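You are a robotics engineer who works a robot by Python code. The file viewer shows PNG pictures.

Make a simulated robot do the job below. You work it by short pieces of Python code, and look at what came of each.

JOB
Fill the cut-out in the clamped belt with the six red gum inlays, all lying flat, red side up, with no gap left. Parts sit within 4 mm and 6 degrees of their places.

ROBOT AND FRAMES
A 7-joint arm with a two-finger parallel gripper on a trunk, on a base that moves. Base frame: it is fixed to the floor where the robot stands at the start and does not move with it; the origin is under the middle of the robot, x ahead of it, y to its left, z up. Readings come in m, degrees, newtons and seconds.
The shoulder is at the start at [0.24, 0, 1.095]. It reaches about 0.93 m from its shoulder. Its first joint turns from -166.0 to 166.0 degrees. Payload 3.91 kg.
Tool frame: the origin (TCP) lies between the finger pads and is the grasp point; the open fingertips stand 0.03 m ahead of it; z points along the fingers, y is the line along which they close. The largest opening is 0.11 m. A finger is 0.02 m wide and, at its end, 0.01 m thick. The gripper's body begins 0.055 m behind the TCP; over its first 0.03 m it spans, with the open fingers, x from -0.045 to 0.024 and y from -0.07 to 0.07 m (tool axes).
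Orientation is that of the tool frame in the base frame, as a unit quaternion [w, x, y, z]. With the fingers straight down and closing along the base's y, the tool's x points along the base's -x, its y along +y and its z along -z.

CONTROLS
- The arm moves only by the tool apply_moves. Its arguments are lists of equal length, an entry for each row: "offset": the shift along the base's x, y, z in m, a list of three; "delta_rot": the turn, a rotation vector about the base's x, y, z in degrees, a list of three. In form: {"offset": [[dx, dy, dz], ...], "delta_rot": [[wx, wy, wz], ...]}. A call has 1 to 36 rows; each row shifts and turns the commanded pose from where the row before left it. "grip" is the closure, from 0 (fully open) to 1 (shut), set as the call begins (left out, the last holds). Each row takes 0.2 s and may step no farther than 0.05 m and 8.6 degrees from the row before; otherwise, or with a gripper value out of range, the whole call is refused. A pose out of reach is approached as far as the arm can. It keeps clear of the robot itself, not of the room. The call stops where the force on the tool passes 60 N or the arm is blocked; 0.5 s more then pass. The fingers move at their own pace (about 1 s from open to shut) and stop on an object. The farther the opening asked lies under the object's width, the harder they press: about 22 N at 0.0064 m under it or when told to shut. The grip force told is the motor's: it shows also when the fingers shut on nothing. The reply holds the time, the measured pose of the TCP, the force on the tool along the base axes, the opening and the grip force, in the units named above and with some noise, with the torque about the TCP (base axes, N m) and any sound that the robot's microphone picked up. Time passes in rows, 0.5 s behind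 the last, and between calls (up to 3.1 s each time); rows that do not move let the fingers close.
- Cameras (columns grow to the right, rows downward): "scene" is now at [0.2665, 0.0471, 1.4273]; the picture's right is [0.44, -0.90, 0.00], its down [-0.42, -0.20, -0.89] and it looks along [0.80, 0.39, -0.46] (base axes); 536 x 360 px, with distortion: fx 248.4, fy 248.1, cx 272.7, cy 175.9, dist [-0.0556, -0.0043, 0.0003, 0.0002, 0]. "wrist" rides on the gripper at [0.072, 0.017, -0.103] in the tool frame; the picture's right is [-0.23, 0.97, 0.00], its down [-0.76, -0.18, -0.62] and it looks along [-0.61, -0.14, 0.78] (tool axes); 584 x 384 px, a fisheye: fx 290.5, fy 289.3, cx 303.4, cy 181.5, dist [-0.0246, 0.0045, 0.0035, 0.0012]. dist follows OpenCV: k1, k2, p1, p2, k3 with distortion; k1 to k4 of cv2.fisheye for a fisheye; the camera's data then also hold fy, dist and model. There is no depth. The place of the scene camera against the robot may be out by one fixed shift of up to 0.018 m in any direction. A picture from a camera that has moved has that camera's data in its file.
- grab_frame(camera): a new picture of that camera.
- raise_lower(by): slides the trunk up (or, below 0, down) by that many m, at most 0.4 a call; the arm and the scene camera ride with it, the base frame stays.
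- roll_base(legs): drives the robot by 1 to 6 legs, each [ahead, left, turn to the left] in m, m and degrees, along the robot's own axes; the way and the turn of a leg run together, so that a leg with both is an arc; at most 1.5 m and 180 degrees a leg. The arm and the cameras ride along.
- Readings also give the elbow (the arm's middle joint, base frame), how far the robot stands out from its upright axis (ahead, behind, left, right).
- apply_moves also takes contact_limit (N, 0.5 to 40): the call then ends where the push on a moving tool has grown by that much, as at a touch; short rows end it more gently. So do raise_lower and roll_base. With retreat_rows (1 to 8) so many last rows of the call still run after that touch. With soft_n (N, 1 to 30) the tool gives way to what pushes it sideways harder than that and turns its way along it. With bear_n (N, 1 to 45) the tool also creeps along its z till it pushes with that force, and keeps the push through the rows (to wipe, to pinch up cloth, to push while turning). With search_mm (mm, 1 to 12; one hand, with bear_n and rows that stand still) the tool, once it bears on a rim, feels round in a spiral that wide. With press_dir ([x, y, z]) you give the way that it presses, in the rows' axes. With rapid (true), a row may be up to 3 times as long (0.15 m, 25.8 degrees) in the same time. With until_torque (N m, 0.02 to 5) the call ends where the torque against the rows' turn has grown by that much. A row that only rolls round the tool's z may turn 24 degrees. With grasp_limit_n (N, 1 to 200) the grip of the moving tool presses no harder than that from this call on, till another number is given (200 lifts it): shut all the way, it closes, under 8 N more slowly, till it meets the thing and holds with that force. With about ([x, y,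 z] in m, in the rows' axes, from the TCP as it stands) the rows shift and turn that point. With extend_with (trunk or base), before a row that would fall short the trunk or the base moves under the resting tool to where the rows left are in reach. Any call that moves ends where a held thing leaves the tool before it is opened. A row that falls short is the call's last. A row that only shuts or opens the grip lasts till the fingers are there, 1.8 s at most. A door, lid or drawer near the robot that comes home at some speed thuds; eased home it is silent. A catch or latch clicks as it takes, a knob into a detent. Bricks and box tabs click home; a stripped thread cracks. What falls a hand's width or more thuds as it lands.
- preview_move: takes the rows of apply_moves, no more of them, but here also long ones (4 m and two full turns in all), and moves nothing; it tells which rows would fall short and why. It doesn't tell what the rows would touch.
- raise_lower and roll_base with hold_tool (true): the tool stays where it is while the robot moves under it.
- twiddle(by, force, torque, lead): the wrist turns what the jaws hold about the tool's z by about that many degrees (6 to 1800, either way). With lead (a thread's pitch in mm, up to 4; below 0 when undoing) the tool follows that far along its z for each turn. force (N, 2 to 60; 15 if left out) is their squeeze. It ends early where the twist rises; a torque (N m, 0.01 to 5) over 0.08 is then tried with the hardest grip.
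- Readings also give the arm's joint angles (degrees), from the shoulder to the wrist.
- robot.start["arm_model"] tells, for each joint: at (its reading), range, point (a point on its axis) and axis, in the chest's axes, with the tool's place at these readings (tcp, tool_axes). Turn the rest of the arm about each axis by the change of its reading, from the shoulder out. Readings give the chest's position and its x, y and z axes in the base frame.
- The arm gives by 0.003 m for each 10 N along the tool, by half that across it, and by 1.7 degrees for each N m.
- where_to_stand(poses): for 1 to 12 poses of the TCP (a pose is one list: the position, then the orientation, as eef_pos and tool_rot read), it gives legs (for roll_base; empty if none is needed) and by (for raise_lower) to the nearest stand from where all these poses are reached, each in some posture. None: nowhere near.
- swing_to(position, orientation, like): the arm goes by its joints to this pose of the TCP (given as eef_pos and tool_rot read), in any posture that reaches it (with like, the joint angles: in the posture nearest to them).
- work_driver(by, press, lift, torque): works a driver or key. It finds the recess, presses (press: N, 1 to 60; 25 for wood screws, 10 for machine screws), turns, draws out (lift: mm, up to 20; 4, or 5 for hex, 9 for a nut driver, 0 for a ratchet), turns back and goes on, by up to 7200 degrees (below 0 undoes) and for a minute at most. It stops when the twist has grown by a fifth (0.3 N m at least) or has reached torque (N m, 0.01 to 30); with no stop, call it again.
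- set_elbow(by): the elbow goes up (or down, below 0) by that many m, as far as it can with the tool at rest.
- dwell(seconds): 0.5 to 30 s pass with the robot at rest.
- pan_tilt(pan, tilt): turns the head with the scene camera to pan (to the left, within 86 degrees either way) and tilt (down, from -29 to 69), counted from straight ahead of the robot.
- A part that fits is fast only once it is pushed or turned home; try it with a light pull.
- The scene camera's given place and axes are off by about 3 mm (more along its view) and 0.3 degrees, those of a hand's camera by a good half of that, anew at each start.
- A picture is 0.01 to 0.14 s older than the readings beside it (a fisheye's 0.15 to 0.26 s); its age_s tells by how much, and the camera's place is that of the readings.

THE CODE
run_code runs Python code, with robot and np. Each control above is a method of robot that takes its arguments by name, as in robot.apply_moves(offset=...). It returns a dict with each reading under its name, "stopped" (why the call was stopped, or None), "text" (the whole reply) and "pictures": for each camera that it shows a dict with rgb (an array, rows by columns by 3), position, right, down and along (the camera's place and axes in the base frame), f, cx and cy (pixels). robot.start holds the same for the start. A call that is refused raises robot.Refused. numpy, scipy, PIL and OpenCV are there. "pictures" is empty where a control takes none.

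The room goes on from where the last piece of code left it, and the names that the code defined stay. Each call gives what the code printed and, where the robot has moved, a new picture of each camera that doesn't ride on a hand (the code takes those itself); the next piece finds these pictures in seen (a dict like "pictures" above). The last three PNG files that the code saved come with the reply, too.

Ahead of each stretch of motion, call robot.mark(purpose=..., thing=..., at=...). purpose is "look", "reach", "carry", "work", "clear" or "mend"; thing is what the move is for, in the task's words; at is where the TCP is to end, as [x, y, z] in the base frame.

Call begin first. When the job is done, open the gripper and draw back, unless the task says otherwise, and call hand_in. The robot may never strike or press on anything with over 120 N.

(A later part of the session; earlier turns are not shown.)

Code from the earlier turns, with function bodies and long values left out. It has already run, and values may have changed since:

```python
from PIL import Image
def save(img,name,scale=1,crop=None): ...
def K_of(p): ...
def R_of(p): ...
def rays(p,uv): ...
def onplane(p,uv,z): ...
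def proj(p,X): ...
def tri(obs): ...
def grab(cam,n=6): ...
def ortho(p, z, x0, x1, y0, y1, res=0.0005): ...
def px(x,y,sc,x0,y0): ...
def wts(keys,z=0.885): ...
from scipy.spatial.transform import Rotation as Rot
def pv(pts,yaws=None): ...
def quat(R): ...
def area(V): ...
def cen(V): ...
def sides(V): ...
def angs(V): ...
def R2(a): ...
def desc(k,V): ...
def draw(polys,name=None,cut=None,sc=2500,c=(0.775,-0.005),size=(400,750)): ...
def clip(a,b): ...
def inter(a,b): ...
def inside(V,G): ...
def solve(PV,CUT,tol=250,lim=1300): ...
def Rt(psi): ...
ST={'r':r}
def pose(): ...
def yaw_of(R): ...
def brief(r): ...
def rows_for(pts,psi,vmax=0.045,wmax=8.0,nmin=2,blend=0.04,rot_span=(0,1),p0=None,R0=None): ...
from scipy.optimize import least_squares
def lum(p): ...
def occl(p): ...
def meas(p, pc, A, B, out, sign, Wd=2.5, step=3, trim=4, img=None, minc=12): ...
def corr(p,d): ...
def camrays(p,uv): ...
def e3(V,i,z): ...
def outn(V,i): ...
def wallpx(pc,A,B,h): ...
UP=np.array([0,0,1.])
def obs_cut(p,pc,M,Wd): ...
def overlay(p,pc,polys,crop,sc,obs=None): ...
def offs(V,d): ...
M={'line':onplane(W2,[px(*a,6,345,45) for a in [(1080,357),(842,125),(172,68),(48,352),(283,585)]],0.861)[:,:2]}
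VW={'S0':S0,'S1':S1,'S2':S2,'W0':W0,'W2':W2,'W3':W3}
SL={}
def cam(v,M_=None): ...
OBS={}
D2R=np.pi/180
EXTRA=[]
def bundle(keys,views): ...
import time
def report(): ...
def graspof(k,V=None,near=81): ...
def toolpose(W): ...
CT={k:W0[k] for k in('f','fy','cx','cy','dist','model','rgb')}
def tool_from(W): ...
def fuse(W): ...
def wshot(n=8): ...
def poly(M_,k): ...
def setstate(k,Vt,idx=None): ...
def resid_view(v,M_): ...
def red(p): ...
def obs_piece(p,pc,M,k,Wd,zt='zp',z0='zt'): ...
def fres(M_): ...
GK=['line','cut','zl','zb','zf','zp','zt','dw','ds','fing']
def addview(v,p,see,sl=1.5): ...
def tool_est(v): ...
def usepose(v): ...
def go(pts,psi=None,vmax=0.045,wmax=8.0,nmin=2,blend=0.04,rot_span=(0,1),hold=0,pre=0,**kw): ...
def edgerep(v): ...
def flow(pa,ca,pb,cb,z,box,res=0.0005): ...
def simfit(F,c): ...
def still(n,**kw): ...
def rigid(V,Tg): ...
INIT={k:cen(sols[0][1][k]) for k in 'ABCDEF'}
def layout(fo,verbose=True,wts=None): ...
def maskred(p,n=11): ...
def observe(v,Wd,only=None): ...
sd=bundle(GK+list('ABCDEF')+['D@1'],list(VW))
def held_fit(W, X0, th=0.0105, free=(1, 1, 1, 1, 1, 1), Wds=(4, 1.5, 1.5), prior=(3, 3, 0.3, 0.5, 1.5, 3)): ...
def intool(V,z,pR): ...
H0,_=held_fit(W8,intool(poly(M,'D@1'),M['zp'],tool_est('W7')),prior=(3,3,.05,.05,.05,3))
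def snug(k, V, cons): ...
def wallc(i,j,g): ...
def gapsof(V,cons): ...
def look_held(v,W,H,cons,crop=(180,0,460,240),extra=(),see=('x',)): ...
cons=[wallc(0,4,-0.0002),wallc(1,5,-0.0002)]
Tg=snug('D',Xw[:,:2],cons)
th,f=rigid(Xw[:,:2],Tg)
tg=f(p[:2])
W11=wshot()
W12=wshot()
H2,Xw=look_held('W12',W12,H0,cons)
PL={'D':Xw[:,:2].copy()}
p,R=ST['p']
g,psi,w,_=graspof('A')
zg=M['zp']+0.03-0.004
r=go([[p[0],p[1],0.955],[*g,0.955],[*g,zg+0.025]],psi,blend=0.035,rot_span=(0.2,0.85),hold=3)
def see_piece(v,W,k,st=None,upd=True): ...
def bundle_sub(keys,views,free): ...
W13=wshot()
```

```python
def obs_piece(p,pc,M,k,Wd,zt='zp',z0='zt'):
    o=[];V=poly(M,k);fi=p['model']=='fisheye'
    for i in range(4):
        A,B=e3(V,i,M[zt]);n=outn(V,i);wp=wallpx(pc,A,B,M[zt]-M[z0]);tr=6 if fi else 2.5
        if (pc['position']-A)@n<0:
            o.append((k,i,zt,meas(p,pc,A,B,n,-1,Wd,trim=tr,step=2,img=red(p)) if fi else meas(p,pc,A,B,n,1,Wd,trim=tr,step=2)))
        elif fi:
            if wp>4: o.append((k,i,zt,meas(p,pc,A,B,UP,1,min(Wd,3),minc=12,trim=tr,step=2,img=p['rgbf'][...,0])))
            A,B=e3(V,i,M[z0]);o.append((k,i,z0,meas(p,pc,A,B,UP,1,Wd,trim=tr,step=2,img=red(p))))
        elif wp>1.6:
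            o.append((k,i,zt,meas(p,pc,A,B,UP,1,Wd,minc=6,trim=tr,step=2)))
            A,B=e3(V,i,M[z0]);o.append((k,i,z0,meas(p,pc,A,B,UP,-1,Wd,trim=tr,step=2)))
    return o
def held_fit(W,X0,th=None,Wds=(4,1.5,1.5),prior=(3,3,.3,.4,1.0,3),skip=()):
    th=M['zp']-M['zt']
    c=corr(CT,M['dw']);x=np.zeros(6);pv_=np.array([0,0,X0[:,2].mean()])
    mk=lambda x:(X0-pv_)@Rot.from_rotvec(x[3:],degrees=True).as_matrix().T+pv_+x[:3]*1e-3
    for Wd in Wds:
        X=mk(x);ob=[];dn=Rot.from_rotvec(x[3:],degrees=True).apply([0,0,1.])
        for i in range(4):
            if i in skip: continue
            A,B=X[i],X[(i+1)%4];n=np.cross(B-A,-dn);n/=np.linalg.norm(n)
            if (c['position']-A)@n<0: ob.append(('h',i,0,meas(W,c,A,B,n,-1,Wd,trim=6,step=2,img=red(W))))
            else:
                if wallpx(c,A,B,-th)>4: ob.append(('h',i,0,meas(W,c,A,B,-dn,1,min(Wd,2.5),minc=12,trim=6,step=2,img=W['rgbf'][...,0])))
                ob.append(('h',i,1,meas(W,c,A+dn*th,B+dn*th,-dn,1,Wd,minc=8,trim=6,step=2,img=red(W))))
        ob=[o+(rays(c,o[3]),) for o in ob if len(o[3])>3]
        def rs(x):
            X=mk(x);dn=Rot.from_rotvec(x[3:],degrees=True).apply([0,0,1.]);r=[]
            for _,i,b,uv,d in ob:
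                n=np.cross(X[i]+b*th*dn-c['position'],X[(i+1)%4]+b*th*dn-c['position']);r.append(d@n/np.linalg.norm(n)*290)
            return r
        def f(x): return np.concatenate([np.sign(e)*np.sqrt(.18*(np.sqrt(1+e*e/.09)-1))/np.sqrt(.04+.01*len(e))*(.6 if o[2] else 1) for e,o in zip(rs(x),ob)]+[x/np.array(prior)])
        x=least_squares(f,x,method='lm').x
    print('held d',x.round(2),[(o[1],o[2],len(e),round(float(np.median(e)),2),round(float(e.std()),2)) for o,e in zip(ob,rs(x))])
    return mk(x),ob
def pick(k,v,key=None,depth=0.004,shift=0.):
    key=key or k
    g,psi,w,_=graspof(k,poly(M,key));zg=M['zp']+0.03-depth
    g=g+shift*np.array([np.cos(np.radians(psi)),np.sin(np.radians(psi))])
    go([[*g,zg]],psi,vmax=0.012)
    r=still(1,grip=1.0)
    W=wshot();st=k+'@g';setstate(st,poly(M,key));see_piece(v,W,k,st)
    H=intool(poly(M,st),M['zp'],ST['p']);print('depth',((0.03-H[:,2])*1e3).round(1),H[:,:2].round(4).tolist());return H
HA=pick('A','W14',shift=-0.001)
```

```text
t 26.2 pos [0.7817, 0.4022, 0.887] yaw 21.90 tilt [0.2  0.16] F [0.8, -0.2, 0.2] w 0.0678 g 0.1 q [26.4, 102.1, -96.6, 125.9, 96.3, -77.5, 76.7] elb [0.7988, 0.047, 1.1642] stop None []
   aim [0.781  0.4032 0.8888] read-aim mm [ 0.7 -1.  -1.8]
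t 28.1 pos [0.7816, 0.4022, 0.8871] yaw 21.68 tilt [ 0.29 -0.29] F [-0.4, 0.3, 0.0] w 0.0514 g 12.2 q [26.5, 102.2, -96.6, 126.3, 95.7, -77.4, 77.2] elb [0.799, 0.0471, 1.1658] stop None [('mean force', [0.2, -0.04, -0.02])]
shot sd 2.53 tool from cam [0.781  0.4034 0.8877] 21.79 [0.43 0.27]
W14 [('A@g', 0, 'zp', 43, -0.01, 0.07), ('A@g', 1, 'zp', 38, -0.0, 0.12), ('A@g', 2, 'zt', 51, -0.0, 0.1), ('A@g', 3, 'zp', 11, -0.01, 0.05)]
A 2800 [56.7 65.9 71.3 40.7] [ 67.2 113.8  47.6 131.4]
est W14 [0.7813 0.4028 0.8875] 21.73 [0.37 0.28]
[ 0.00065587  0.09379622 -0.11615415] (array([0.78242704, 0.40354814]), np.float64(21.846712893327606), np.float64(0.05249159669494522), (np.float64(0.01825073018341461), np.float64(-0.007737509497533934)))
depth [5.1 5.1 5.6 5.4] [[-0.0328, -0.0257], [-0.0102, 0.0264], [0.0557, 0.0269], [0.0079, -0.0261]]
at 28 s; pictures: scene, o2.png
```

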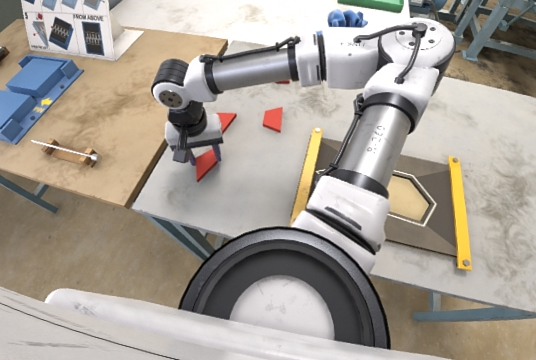

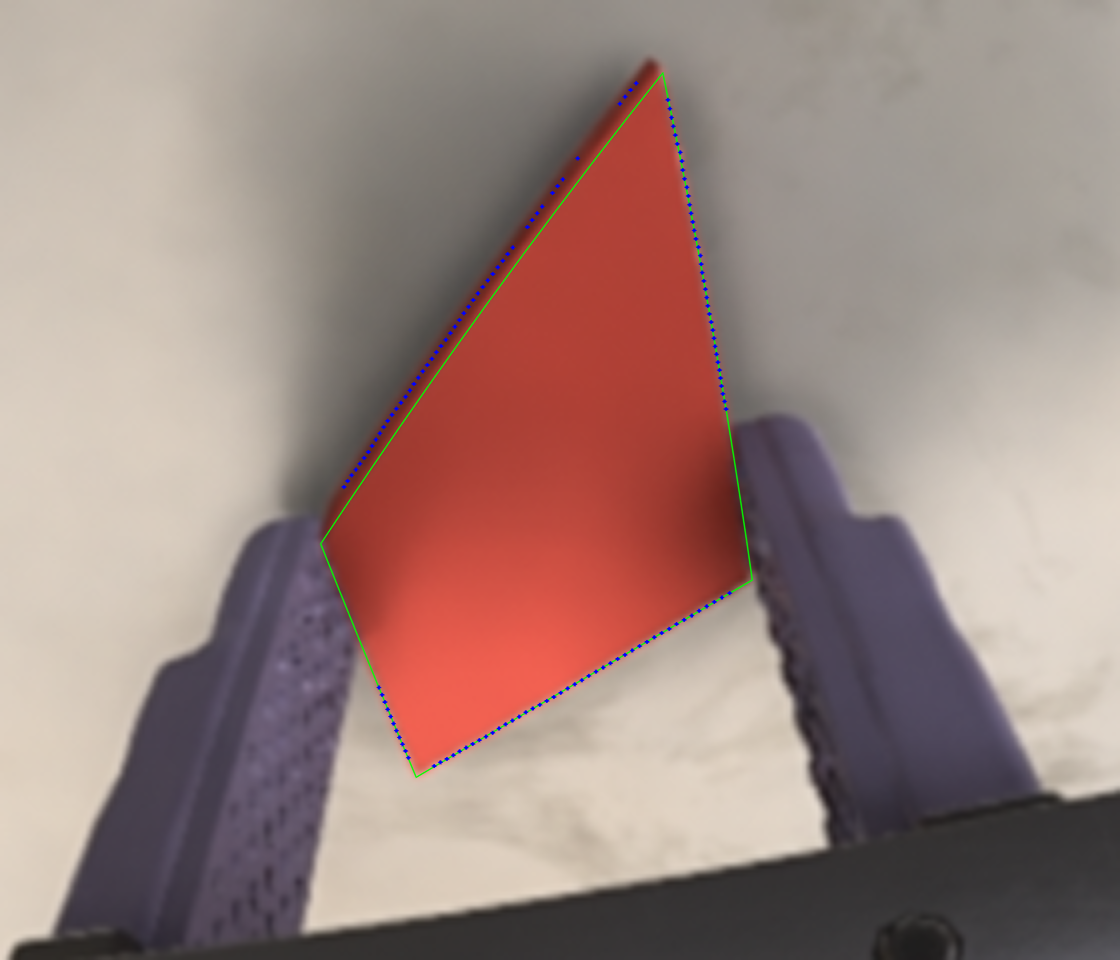

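```python
def level_R(H,psi):
    # tool orientation with yaw psi that makes the held piece's top level
    n=np.cross(H[2]-H[0],H[3]-H[1]);n/=np.linalg.norm(n);R=Rt(psi);nw=R@n;nw*=np.sign(nw[2])
    return Rot.from_rotvec(np.cross(nw,UP)).as_matrix()@R
_Rt=Rt
def Rt(psi): return psi if np.ndim(psi)==2 else _Rt(psi)
def plan(k,H,cons,zbot,psi0=82):
    R=level_R(H,psi0);X=H@R.T;p=np.r_[INIT[k]-cen(X[:,:2]),zbot+(M['zp']-M['zt'])-X[:,2].mean()];X=X+p
    Tg=snug(k,X[:,:2],cons);th,f=rigid(X[:,:2],Tg)
    pt=np.r_[f(p[:2]),p[2]];print('plan',pt.round(4),round(psi0+th,2));return pt,level_R(H,psi0+th)
def carry(k,H,cons,zbot,name,via=(),zc=0.955):
    pt,Rg=plan(k,H,cons,zbot);p,R=ST['p']
    robot.mark(purpose='carry',thing=name,at=[pt[0],pt[1],0.897])
    return go([[p[0],p[1],zc],*via,[pt[0],pt[1],zc],pt],Rg,vmax=0.042,blend=0.035,rot_span=(0.15,0.85),hold=3)
cons=[wallc(3,4,0.0013),wallc(2,3,0.0013)]
r=carry('A',HA,cons,M['zb']+0.005,'kite-shaped gum inlay')
W15=wshot();H2,Xw=look_held('W15',W15,HA,cons)
```

```text
snug resid [-0.04  0.04  0.02 -0.02]
plan [ 0.789  -0.0824  0.9076] 82.64
t 32.2 pos [0.7879, -0.0824, 0.9074] yaw 82.94 tilt [-0.08  0.09] F [-0.6, -0.2, -0.6] w 0.0514 g 13.0 q [99.8, 88.6, -86.0, 122.1, 91.1, -94.2, -60.2] elb [0.4449, -0.1893, 1.0855] stop None [('mean force', [0.05, -0.12, -0.55])]
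   aim [ 0.789  -0.0824  0.9076] read-aim mm [-1.1  0.  -0.2]
shot sd 1.59 tool from cam [ 0.7874 -0.0819  0.9085] 82.89 [0.01 0.11]
W15 [('line', 1, 'zl', 47, 0.07, 0.14), ('cut', 1, 'zb', 41, -0.11, 0.09), ('cut', 1, 'zf', 39, -0.07, 0.09), ('line', 2, 'zl', 29, 0.15, 0.05), ('cut', 2, 'zb', 23, 0.0, 0.09), ('line', 3, 'zl', 45, -0.23, 0.18), ('line', 4, 'zl', 16, 0.13, 0.06)]
held d [ 0.3  -0.05 -0.24  0.1  -0.28 -0.1 ] [(0, 0, 43, 0.06, 0.11), (1, 0, 48, -0.02, 0.25), (2, 1, 63, 0.23, 0.26), (3, 0, 12, -0.03, 0.07)]
est W15 [ 0.788  -0.0821  0.9075] 83.04 [-0.06  0.03]
gaps [[2.15, 2.59], [1.26, 1.84]] bottom over floor [12.5 12.4 12.5 12.6] tip over belt 10.6
at 32 s; pictures: scene, o2.png
```

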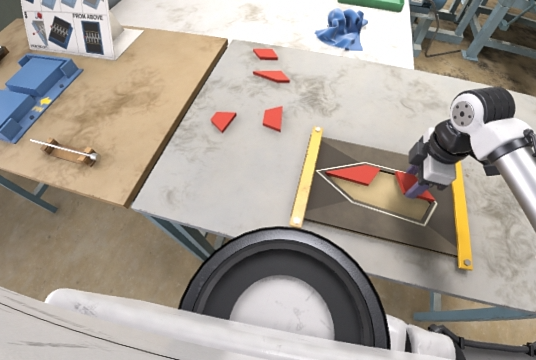

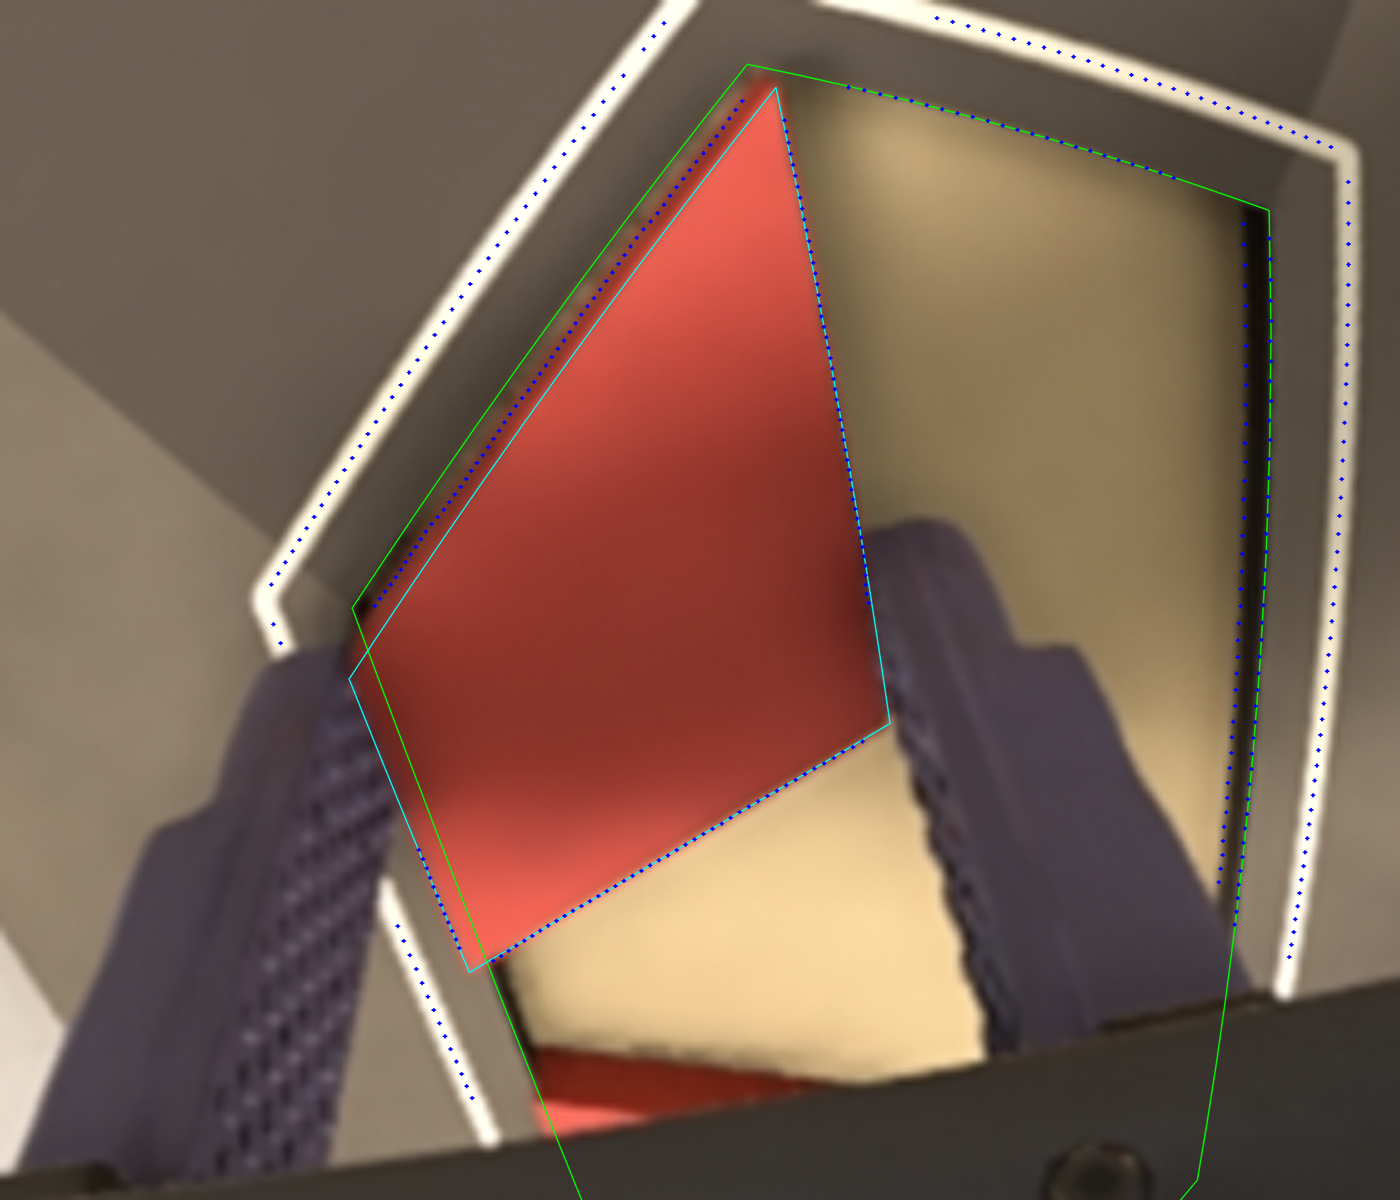

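```python
def gbundle(drop=('W0','W2','S0','S1','W11','W12')):
    global sd
    vs=[v for v in VW if v not in drop]
    ks=sorted({o[0] for v in vs for o in OBS[v]}|{o[0][0] for v in vs for o in OBS[v] if '@' in o[0]}-{'line','cut'})
    ks=[k for k in ks if k not in GK]
    sd=bundle_sub(GK+ks,vs,vs)
    print({k:(round(float(M[k]),4),round(float(sd[k]),4)) for k in('zl','zb','zf','zp','zt')},(M['dw'][:3]*1e3).round(2),(M['dw'][3:]/D2R).round(2));desc('cut',M['cut'])
t0=time.time();gbundle(drop=('W0','W2','W11','W12'));print(time.time()-t0)
HA=intool(poly(M,'A@g'),M['zp'],tool_est('W14'))
cons=[wallc(3,4,0.0),wallc(2,3,0.0)]
H2,Xw=look_held('W15',W15,HA,cons)
def aim(k,Xw,cons):
    p,R=ST['p'];Tg=snug(k,Xw[:,:2],cons);th,f=rigid(Xw[:,:2],Tg);tg=f(p[:2]);print('shift mm',((tg-p[:2])*1e3).round(2),'turn %.2f'%th)
    return tg,Rot.from_euler('z',th,degrees=True).as_matrix()@R
t1,Rg=aim('A',Xw,[wallc(3,4,0.0016),wallc(2,3,0.0016)]);t2,_=aim('A',Xw,[wallc(3,4,0.0002),wallc(2,3,0.0002)])
p,R=ST['p'];zd=M['zb']+0.03+0.0012
r=go([[*t1,p[2]-0.004],[*t1,zd],[*t2,zd]],Rg,vmax=0.003,blend=0.002,rot_span=(0,0.4),hold=3,contact_limit=4)
W16=wshot();H2,Xw=look_held('W16',W16,HA,cons);print(r['wrist_torque'])
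```

```text
{'zl': (0.868, 0.001), 'zb': (0.8673, 0.001), 'zf': (0.8599, 0.001), 'zp': (0.8628, 0.0013), 'zt': (0.8517, 0.0013)} [-0.46  0.74  0.56] [0.   0.05 0.14]
cut 19068 [ 90.6 151.   55.6  72.5 110.1 104.9] [ 59.5 152.  110.3 115.  131.5 151.8]
5.267047882080078
W15 [('line', 1, 'zl', 47, 0.02, 0.09), ('cut', 1, 'zb', 41, -0.08, 0.09), ('cut', 1, 'zf', 38, 0.03, 0.08), ('line', 2, 'zl', 29, 0.02, 0.03), ('cut', 2, 'zb', 23, 0.02, 0.08), ('line', 3, 'zl', 46, -0.04, 0.06), ('line', 4, 'zl', 16, 0.04, 0.03)]
held d [ 0.29 -0.06 -0.24  0.1  -0.24 -0.1 ] [(0, 0, 43, 0.06, 0.11), (1, 0, 48, -0.02, 0.26), (2, 1, 63, 0.25, 0.26), (3, 0, 12, -0.03, 0.07)]
est W15 [ 0.7877 -0.0821  0.9076] 83.0 [-0.03  0.03]
gaps [[2.03, 2.53], [1.16, 1.9]] bottom over floor [12.2 12.1 12.3 12.3] tip over belt 10.4
snug resid [-0.03  0.03  0.02 -0.02]
shift mm [0.58 0.19] turn -0.63
snug resid [-0.03  0.03  0.02 -0.02]
shift mm [ 1.89 -0.6 ] turn -0.63
t 33.7 pos [0.789, -0.0838, 0.9026] yaw 82.54 tilt [ 0.16 -0.01] F [0.4, 1.4, 0.4] w 0.0514 g 13.1 q [99.8, 88.1, -86.4, 122.0, 90.4, -94.0, -59.9] elb [0.4445, -0.1907, 1.0809] stop stopped in row 5: the force on the tool changed by as much as was asked; the commanded pose now lies on the row's line, as far along as the tool got []
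   aim [ 0.7896 -0.0827  0.8985] read-aim mm [-0.6 -1.1  4.1]
shot sd 1.92 tool from cam [ 0.7878 -0.0823  0.904 ] 82.37 [0.06 0.14]
W16 [('line', 1, 'zl', 45, 0.03, 0.05), ('cut', 1, 'zb', 40, -0.07, 0.08), ('cut', 1, 'zf', 41, 0.02, 0.08), ('line', 2, 'zl', 32, 0.0, 0.04), ('cut', 2, 'zb', 20, 0.04, 0.07), ('line', 3, 'zl', 49, -0.05, 0.07), ('line', 4, 'zl', 15, 0.02, 0.03), ('cut', 4, 'zb', 4, -0.11, 0.06), ('cut', 4, 'zf', 5, 0.2, 0.11)]
held d [ 0.2  -0.09 -0.14  0.06  0.03 -0.05] [(0, 0, 43, 0.06, 0.1), (1, 0, 53, -0.04, 0.28), (2, 1, 62, 0.3, 0.25), (3, 0, 12, -0.04, 0.05)]
est W16 [ 0.7883 -0.0831  0.903 ] 82.54 [0.02 0.14]
gaps [[1.33, 1.48], [0.55, 0.66]] bottom over floor [7.4 7.3 7.7 7.6] tip over belt 5.7
[-0.03, 0.02, 0.01]
at 34 s; pictures: scene, o2.png
```

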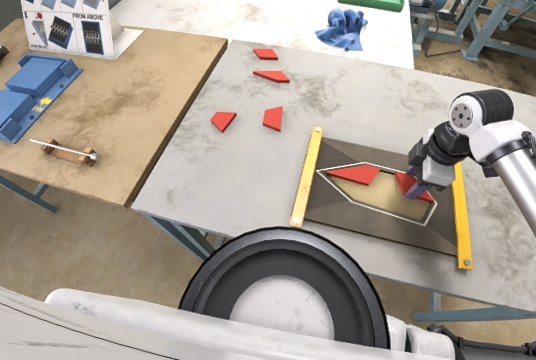

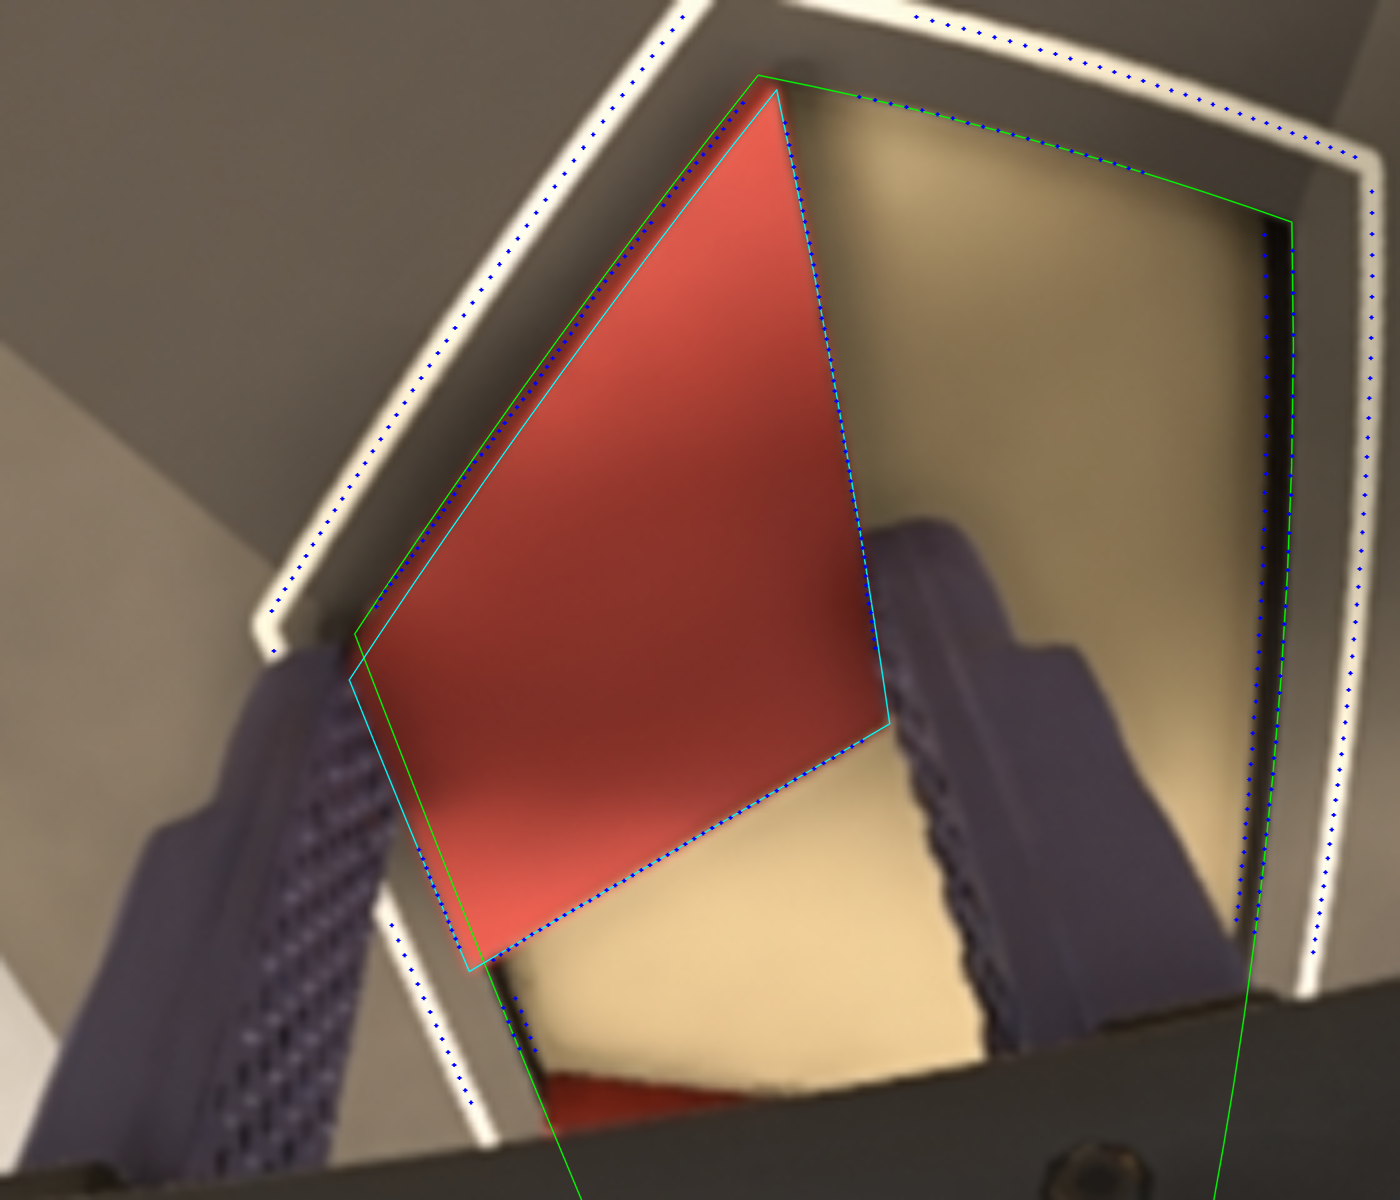

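```python
def wallgaps(V):
    cut=M['cut'];return np.array([-(V-cut[j])@outn(cut,j)[:2] for j in range(6)])*1e3
def sep(V,U):
    a=max(((V-U[j])@outn(U,j)[:2]).min() for j in range(len(U)));b=max(((U-V[j])@outn(V,j)[:2]).min() for j in range(len(V)))
    return max(a,b)*1e3
def clear(V,k=None):
    g=wallgaps(V);o={'w%d.v%d'%(j,i):round(float(g[j,i]),2) for j in range(6) for i in range(4) if g[j,i]<6}
    for l,U in PL.items():
        if l!=k and sep(V,U)<8:o[l]=round(float(sep(V,U)),2)
    return o
print(clear(Xw[:,:2]))
print(clear(snug('A',Xw[:,:2],cons)))
save(W16['rgb'],'w.png',14,(305,0,365,50))
```

```text
{'w2.v2': 0.13, 'w3.v2': 0.55, 'w3.v3': 0.66, 'w4.v0': 1.48, 'w4.v3': 1.33}
snug resid [-0.03  0.03  0.02 -0.02]
{'w2.v2': 1.01, 'w3.v2': 0.02, 'w3.v3': -0.02, 'w4.v0': 0.03, 'w4.v3': -0.03}
at 34 s; pictures: w.png
```

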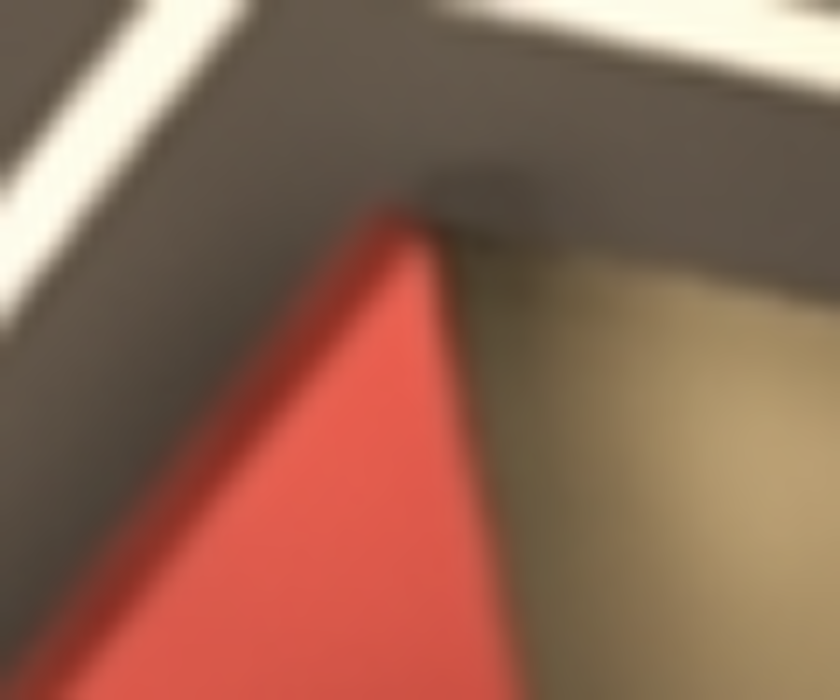

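```python
p,R=ST['p'];t1=p[:2]+[0.0003,0.0025]
r=go([[*t1,p[2]+0.0002],[*t1,M['zb']+0.03+0.0006]],None,vmax=0.002,blend=0.001,hold=3,contact_limit=4)
W17=wshot();H2,Xw=look_held('W17',W17,HA,cons);print(r['wrist_torque'],clear(Xw[:,:2]))
```

```text
t 35.6 pos [0.7875, -0.0796, 0.8964] yaw 82.05 tilt [0.5  0.13] F [0.3, -0.6, -0.9] w 0.0514 g 13.0 q [99.8, 87.5, -87.0, 122.4, 90.0, -93.7, -59.0] elb [0.4425, -0.1881, 1.0799] stop None [('mean force', [-0.01, -0.14, -0.67])]
   aim [ 0.7886 -0.0806  0.8979] read-aim mm [-1.1  1.  -1.5]
shot sd 3.01 tool from cam [ 0.788  -0.0787  0.8975] 82.08 [-0.04  0.54]
W17 [('line', 1, 'zl', 47, 0.01, 0.02), ('cut', 1, 'zb', 43, -0.1, 0.06), ('cut', 1, 'zf', 43, -0.0, 0.11), ('line', 2, 'zl', 24, 0.05, 0.04), ('cut', 2, 'zb', 27, 0.05, 0.06), ('line', 3, 'zl', 48, 0.09, 0.03), ('cut', 3, 'zb', 14, -0.38, 0.15), ('line', 4, 'zl', 13, 0.11, 0.33), ('cut', 4, 'zb', 4, -0.16, 0.02), ('cut', 4, 'zf', 4, 0.28, 0.13)]
held d [-0.26 -0.2   0.22  0.07  0.36  0.22] [(0, 0, 43, -0.05, 0.09), (1, 0, 47, 0.0, 0.13), (2, 1, 49, -0.12, 0.19), (3, 0, 12, 0.01, 0.05)]
est W17 [ 0.7878 -0.079   0.897 ] 82.14 [-0.12  0.53]
gaps [[2.38, 2.04], [5.33, 4.59]] bottom over floor [0.9 1.  1.4 1.1] tip over belt -0.3
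[-0.03, -0.01, -0.02] {'w2.v2': 4.03, 'w3.v2': 5.33, 'w3.v3': 4.59, 'w4.v0': 2.04, 'w4.v3': 2.38}
at 36 s; pictures: scene, o2.png
```

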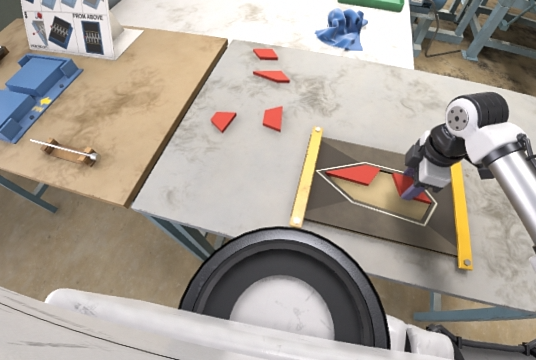

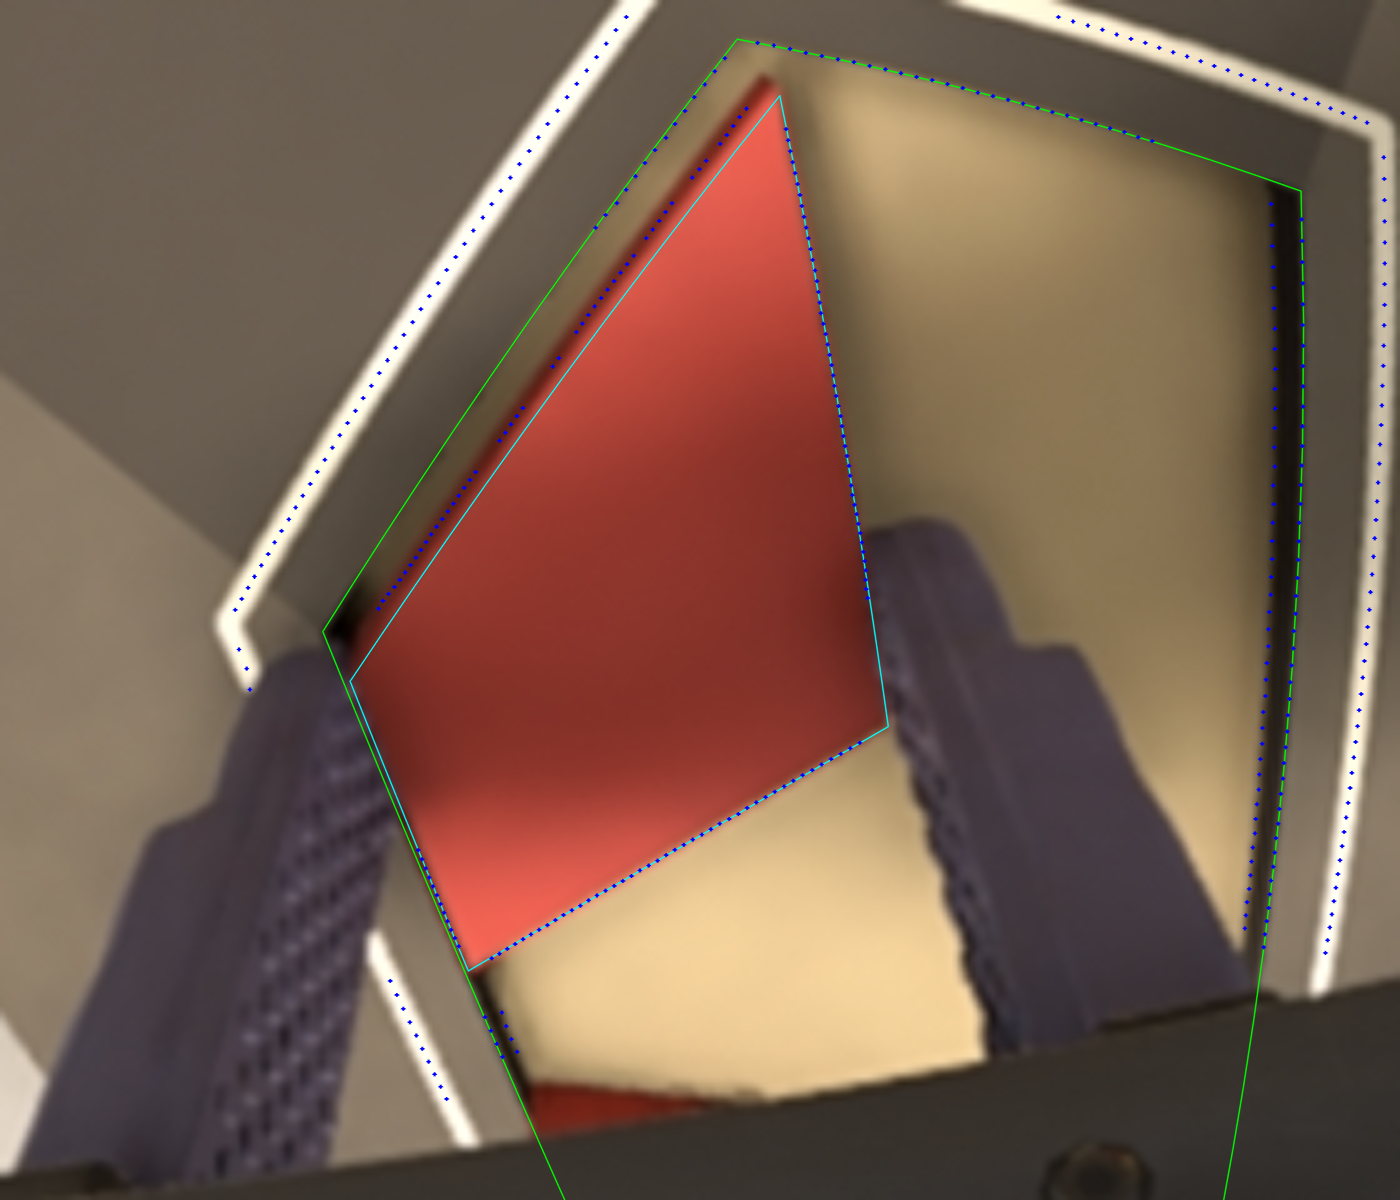

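```python
t2,Rg=aim('A',Xw,[wallc(3,4,-0.0003),wallc(2,3,-0.0001)]);p,R=ST['p']
r=go([[*t2,p[2]]],Rg,vmax=0.0015,hold=3,contact_limit=6)
W18=wshot();H2,Xw=look_held('W18',W18,HA,cons);print(r['wrist_torque'],clear(Xw[:,:2]))
```

```text
snug resid [-0.03  0.03  0.02 -0.02]
shift mm [ 2.12 -4.43] turn 0.56
t 37.6 pos [0.7896, -0.0826, 0.8973] yaw 82.30 tilt [0.57 0.04] F [-0.7, 2.6, 0.5] w 0.0514 g 13.6 q [99.7, 87.4, -86.9, 121.6, 90.0, -93.8, -60.0] elb [0.4422, -0.1905, 1.0761] stop None [('mean force', [-0.28, 2.88, 0.25])]
   aim [ 0.79   -0.0835  0.897 ] read-aim mm [-0.4  0.9  0.3]
shot sd 4.35 tool from cam [ 0.7893 -0.0827  0.8981] 82.35 [-0.08  0.72]
W18 [('line', 1, 'zl', 44, 0.03, 0.04), ('cut', 1, 'zb', 42, -0.06, 0.08), ('cut', 1, 'zf', 44, 0.0, 0.1), ('line', 2, 'zl', 32, 0.01, 0.03), ('cut', 2, 'zb', 22, 0.05, 0.07), ('line', 3, 'zl', 50, -0.07, 0.08), ('line', 4, 'zl', 13, 0.09, 0.27), ('cut', 4, 'zb', 6, -0.1, 0.02), ('cut', 4, 'zf', 6, 0.22, 0.08)]
held d [-0.5  -0.17  0.44  0.06  0.65  0.2 ] [(0, 0, 43, -0.1, 0.12), (1, 0, 47, -0.01, 0.13), (2, 1, 62, -0.34, 0.18), (3, 0, 13, 0.03, 0.08)]
est W18 [ 0.7893 -0.0828  0.8971] 82.42 [-0.1   0.62]
gaps [[0.5, 0.38], [1.35, 0.99]] bottom over floor [0.7 0.9 1.5 1.1] tip over belt -0.2
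[0.07, 0.02, -0.1] {'w2.v2': 1.74, 'w3.v2': 1.35, 'w3.v3': 0.99, 'w4.v0': 0.38, 'w4.v3': 0.5}
at 38 s; pictures: scene, o2.png
```

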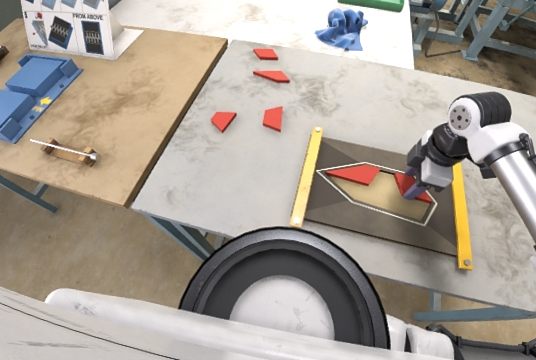

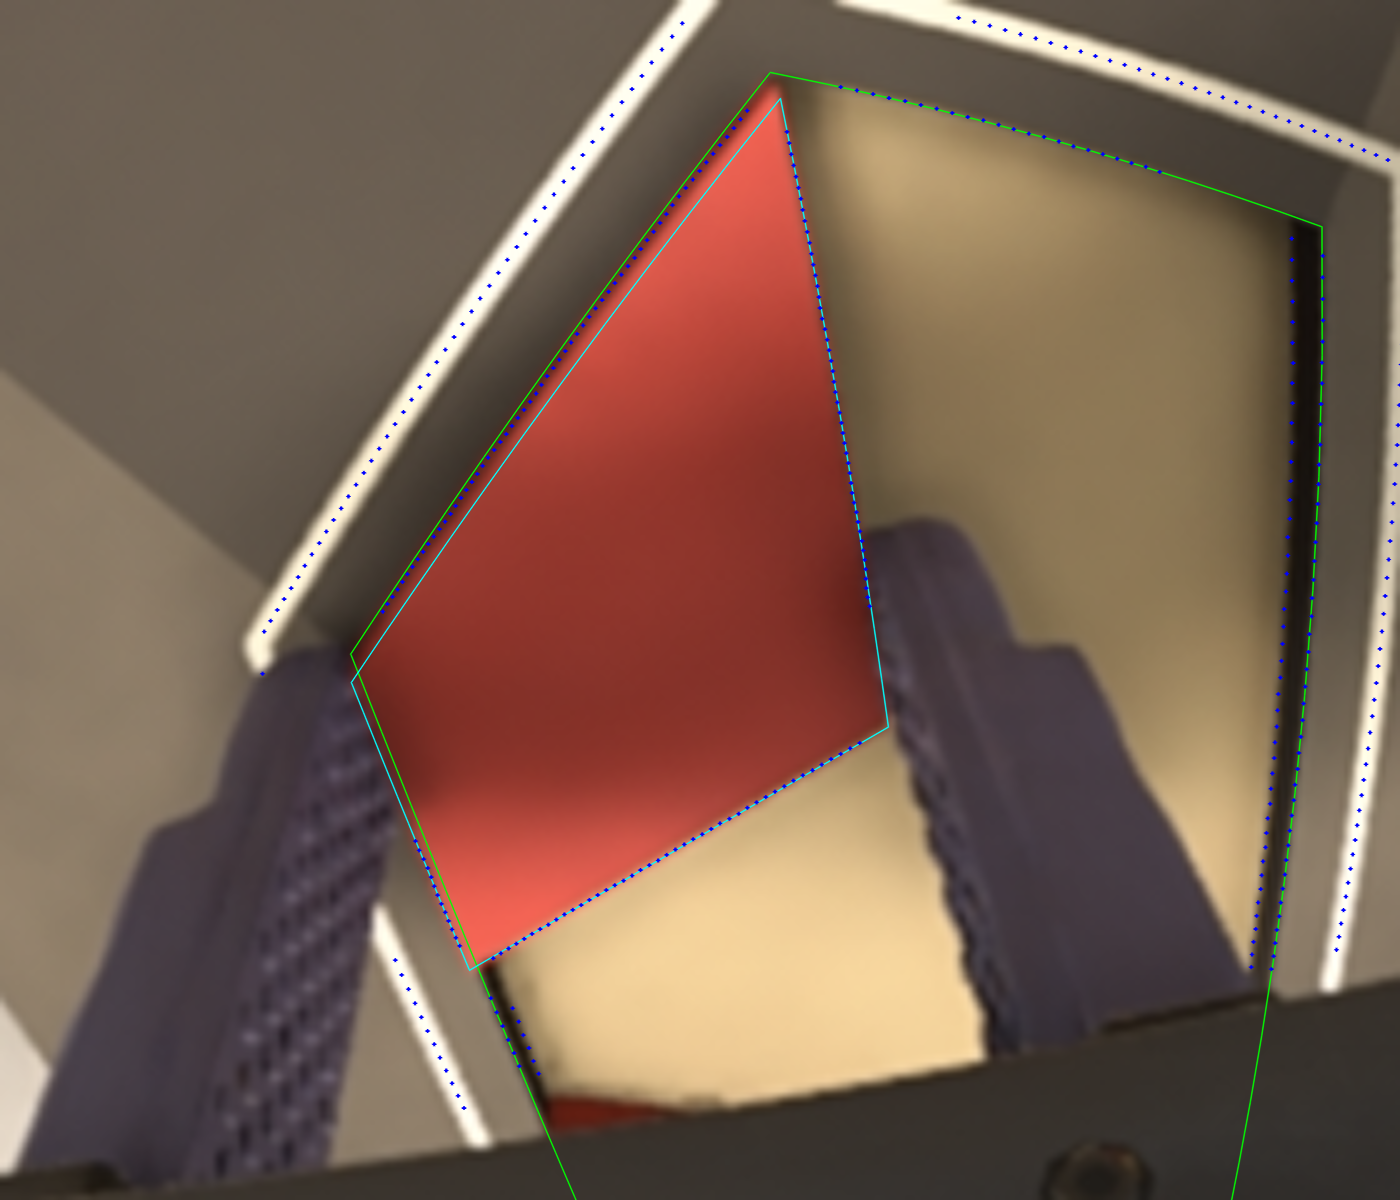

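```python
p,R=ST['p']
r=go([p+[0.0007,0.0007,0]],None,vmax=0.0015,nmin=1,hold=3,contact_limit=6)
W19=wshot()
def look_held(v,W,H,cons,crop=(180,0,460,240),extra=(),see=('x',),**kw):
    addview(v,W,list(see));observe(v,5,'line');bundle_sub([],[v],[v]);observe(v,1.5);bundle_sub([],[v],[v]);edgerep(v)
    H1,ob=held_fit(W,H,**kw);usepose(v);p,R=ST['p'];Xw=H1@R.T+p
    print('gaps',gapsof(Xw[:,:2],cons),'bottom over floor',((Xw[:,2]-(M['zp']-M['zt'])-M['zf'])*1e3).round(1),'tip over belt %.1f'%((p[2]-.03-M['zb'])*1e3))
    Image.fromarray(overlay(W,cam(v),[(M['cut'],M['zb'],(0,255,0)),(Xw,None,(0,255,255))]+list(extra),crop,5,OBS[v]+ob)).save('o2.png')
    return H1,Xw
H2,Xw=look_held('W19',W19,HA,cons,skip=(2,),prior=(1,1,.1,.2,.3,1));print(r['wrist_torque'],clear(Xw[:,:2]))
```

```text
t 38.6 pos [0.7898, -0.0825, 0.8971] yaw 82.30 tilt [0.43 0.38] F [-3.3, 3.7, -0.1] w 0.0514 g 13.2 q [99.5, 87.5, -87.0, 121.5, 89.9, -94.0, -59.9] elb [0.4475, -0.1906, 1.0785] stop None [('mean force', [-3.15, 2.39, 0.16])]
   aim [ 0.79   -0.0821  0.8971] read-aim mm [-0.2 -0.4  0. ]
shot sd 1.18 tool from cam [ 0.7908 -0.0835  0.8965] 82.31 [-0.26  0.4 ]
W19 [('line', 1, 'zl', 44, 0.03, 0.03), ('cut', 1, 'zb', 41, -0.06, 0.08), ('cut', 1, 'zf', 42, 0.0, 0.09), ('line', 2, 'zl', 32, -0.02, 0.03), ('cut', 2, 'zb', 22, 0.04, 0.06), ('line', 3, 'zl', 50, -0.02, 0.07), ('line', 4, 'zl', 12, 0.07, 0.34), ('cut', 4, 'zb', 6, -0.09, 0.05), ('cut', 4, 'zf', 5, 0.17, 0.07)]
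held d [-0.01 -0.07  0.02 -0.01  0.06  0.08] [(0, 0, 43, -0.01, 0.1), (1, 0, 48, -0.01, 0.18), (3, 0, 13, -0.04, 0.04)]
est W19 [ 0.7895 -0.0828  0.8968] 82.38 [-0.37  0.43]
gaps [[0.44, 0.38], [0.81, 0.56]] bottom over floor [0.9 1.3 1.4 1. ] tip over belt -0.5
[0.18, 0.11, -0.25] {'w2.v2': 1.23, 'w3.v2': 0.81, 'w3.v3': 0.56, 'w4.v0': 0.38, 'w4.v3': 0.44}
at 39 s; pictures: scene, o2.png
```

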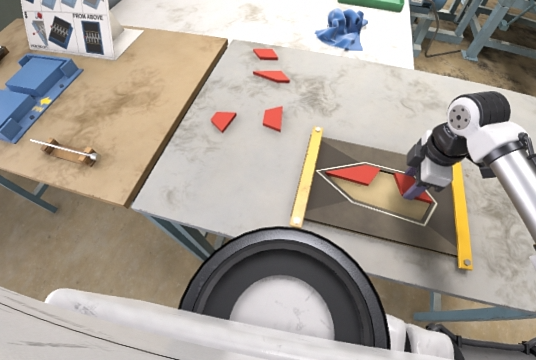

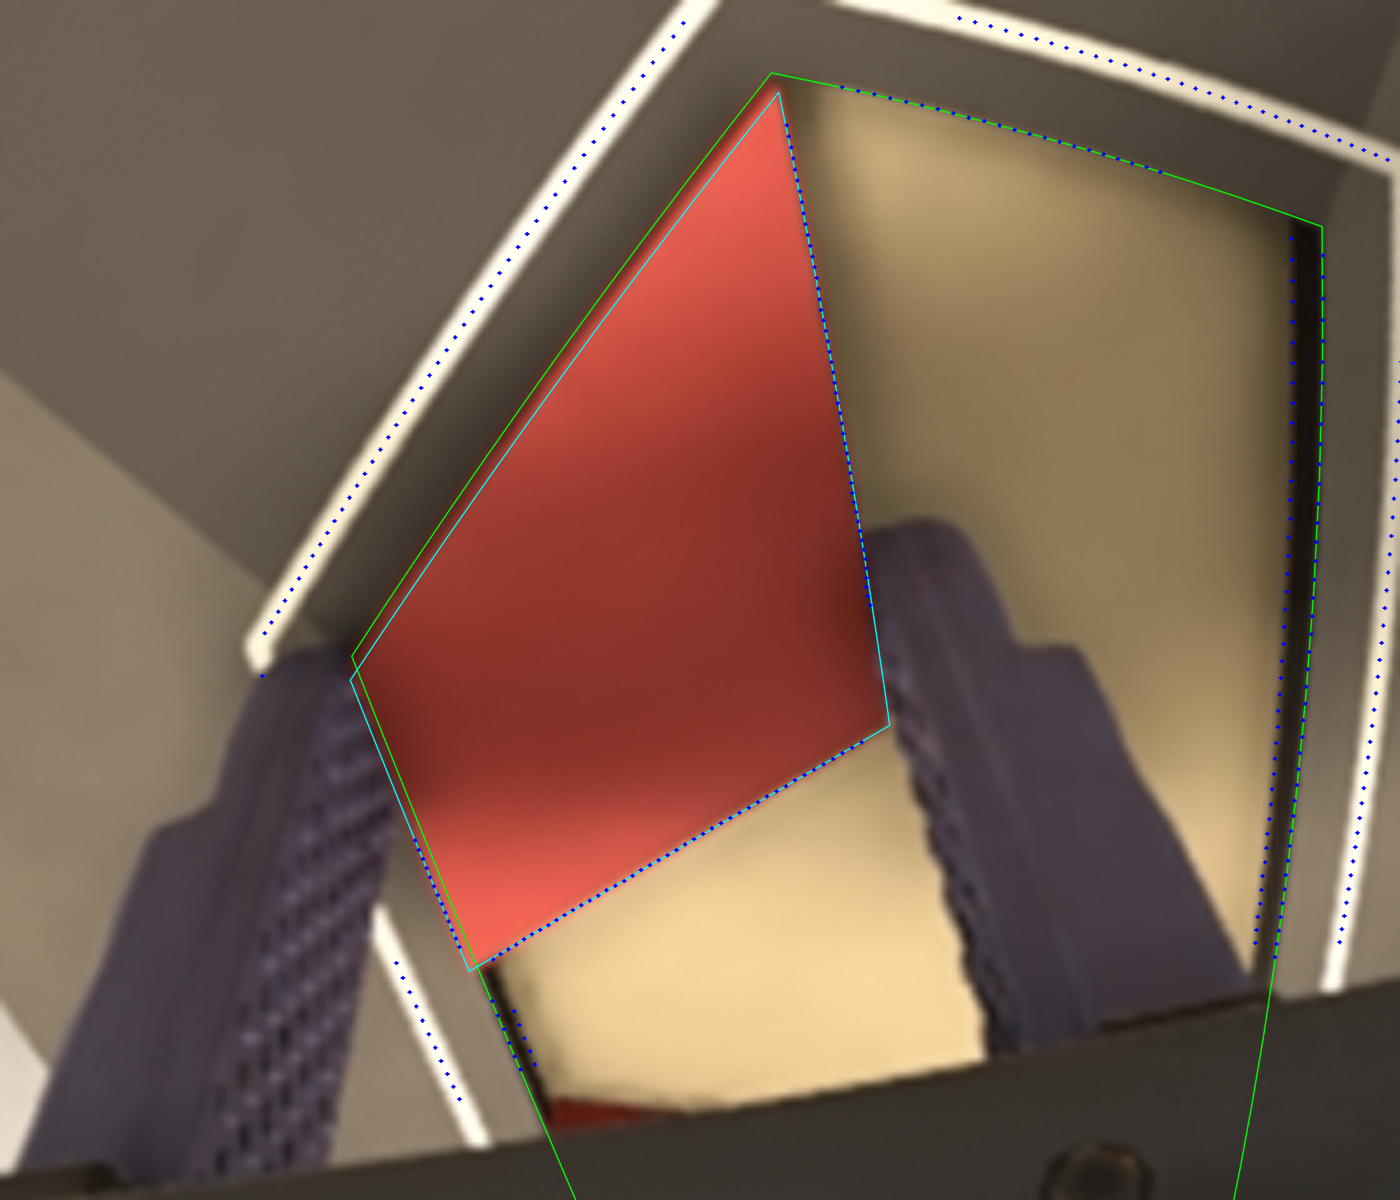

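```python
p,R=ST['p']
r=go([p+[0.0002,0.0008,0]],None,vmax=0.0015,nmin=1,hold=3)
W20=wshot()
H2,Xw=look_held('W20',W20,HA,cons,skip=(2,),prior=(1,1,.1,.2,.3,1));print(r['wrist_torque'],clear(Xw[:,:2]))
```

```text
t 39.5 pos [0.7899, -0.0823, 0.8971] yaw 82.46 tilt [0.34 0.3 ] F [-2.1, 1.4, -0.1] w 0.0514 g 12.6 q [99.5, 87.5, -87.0, 121.7, 89.8, -94.0, -59.8] elb [0.4475, -0.1906, 1.0785] stop None [('mean force', [-2.65, 0.56, -0.05])]
   aim [ 0.7897 -0.082   0.8968] read-aim mm [ 0.2 -0.3  0.3]
shot sd 1.77 tool from cam [ 0.7889 -0.0822  0.897 ] 82.36 [-0.21  0.32]
W20 [('line', 1, 'zl', 44, 0.04, 0.02), ('cut', 1, 'zb', 41, -0.06, 0.07), ('cut', 1, 'zf', 42, 0.01, 0.1), ('line', 2, 'zl', 32, 0.0, 0.03), ('cut', 2, 'zb', 23, 0.03, 0.06), ('line', 3, 'zl', 50, -0.05, 0.06), ('line', 4, 'zl', 12, 0.06, 0.31), ('cut', 4, 'zb', 6, -0.12, 0.05), ('cut', 4, 'zf', 5, 0.24, 0.05)]
held d [-0.02 -0.08  0.02 -0.01  0.07  0.08] [(0, 0, 43, -0.01, 0.09), (1, 0, 47, -0.01, 0.19), (3, 0, 13, -0.03, 0.06)]
est W20 [ 0.7895 -0.0826  0.8969] 82.44 [-0.26  0.3 ]
gaps [[0.41, 0.39], [0.86, 0.67]] bottom over floor [1.  1.2 1.5 1.1] tip over belt -0.4
[0.07, 0.05, -0.19] {'w2.v2': 1.38, 'w3.v2': 0.86, 'w3.v3': 0.67, 'w4.v0': 0.39, 'w4.v3': 0.41}
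at 40 s; pictures: scene, o2.png
```

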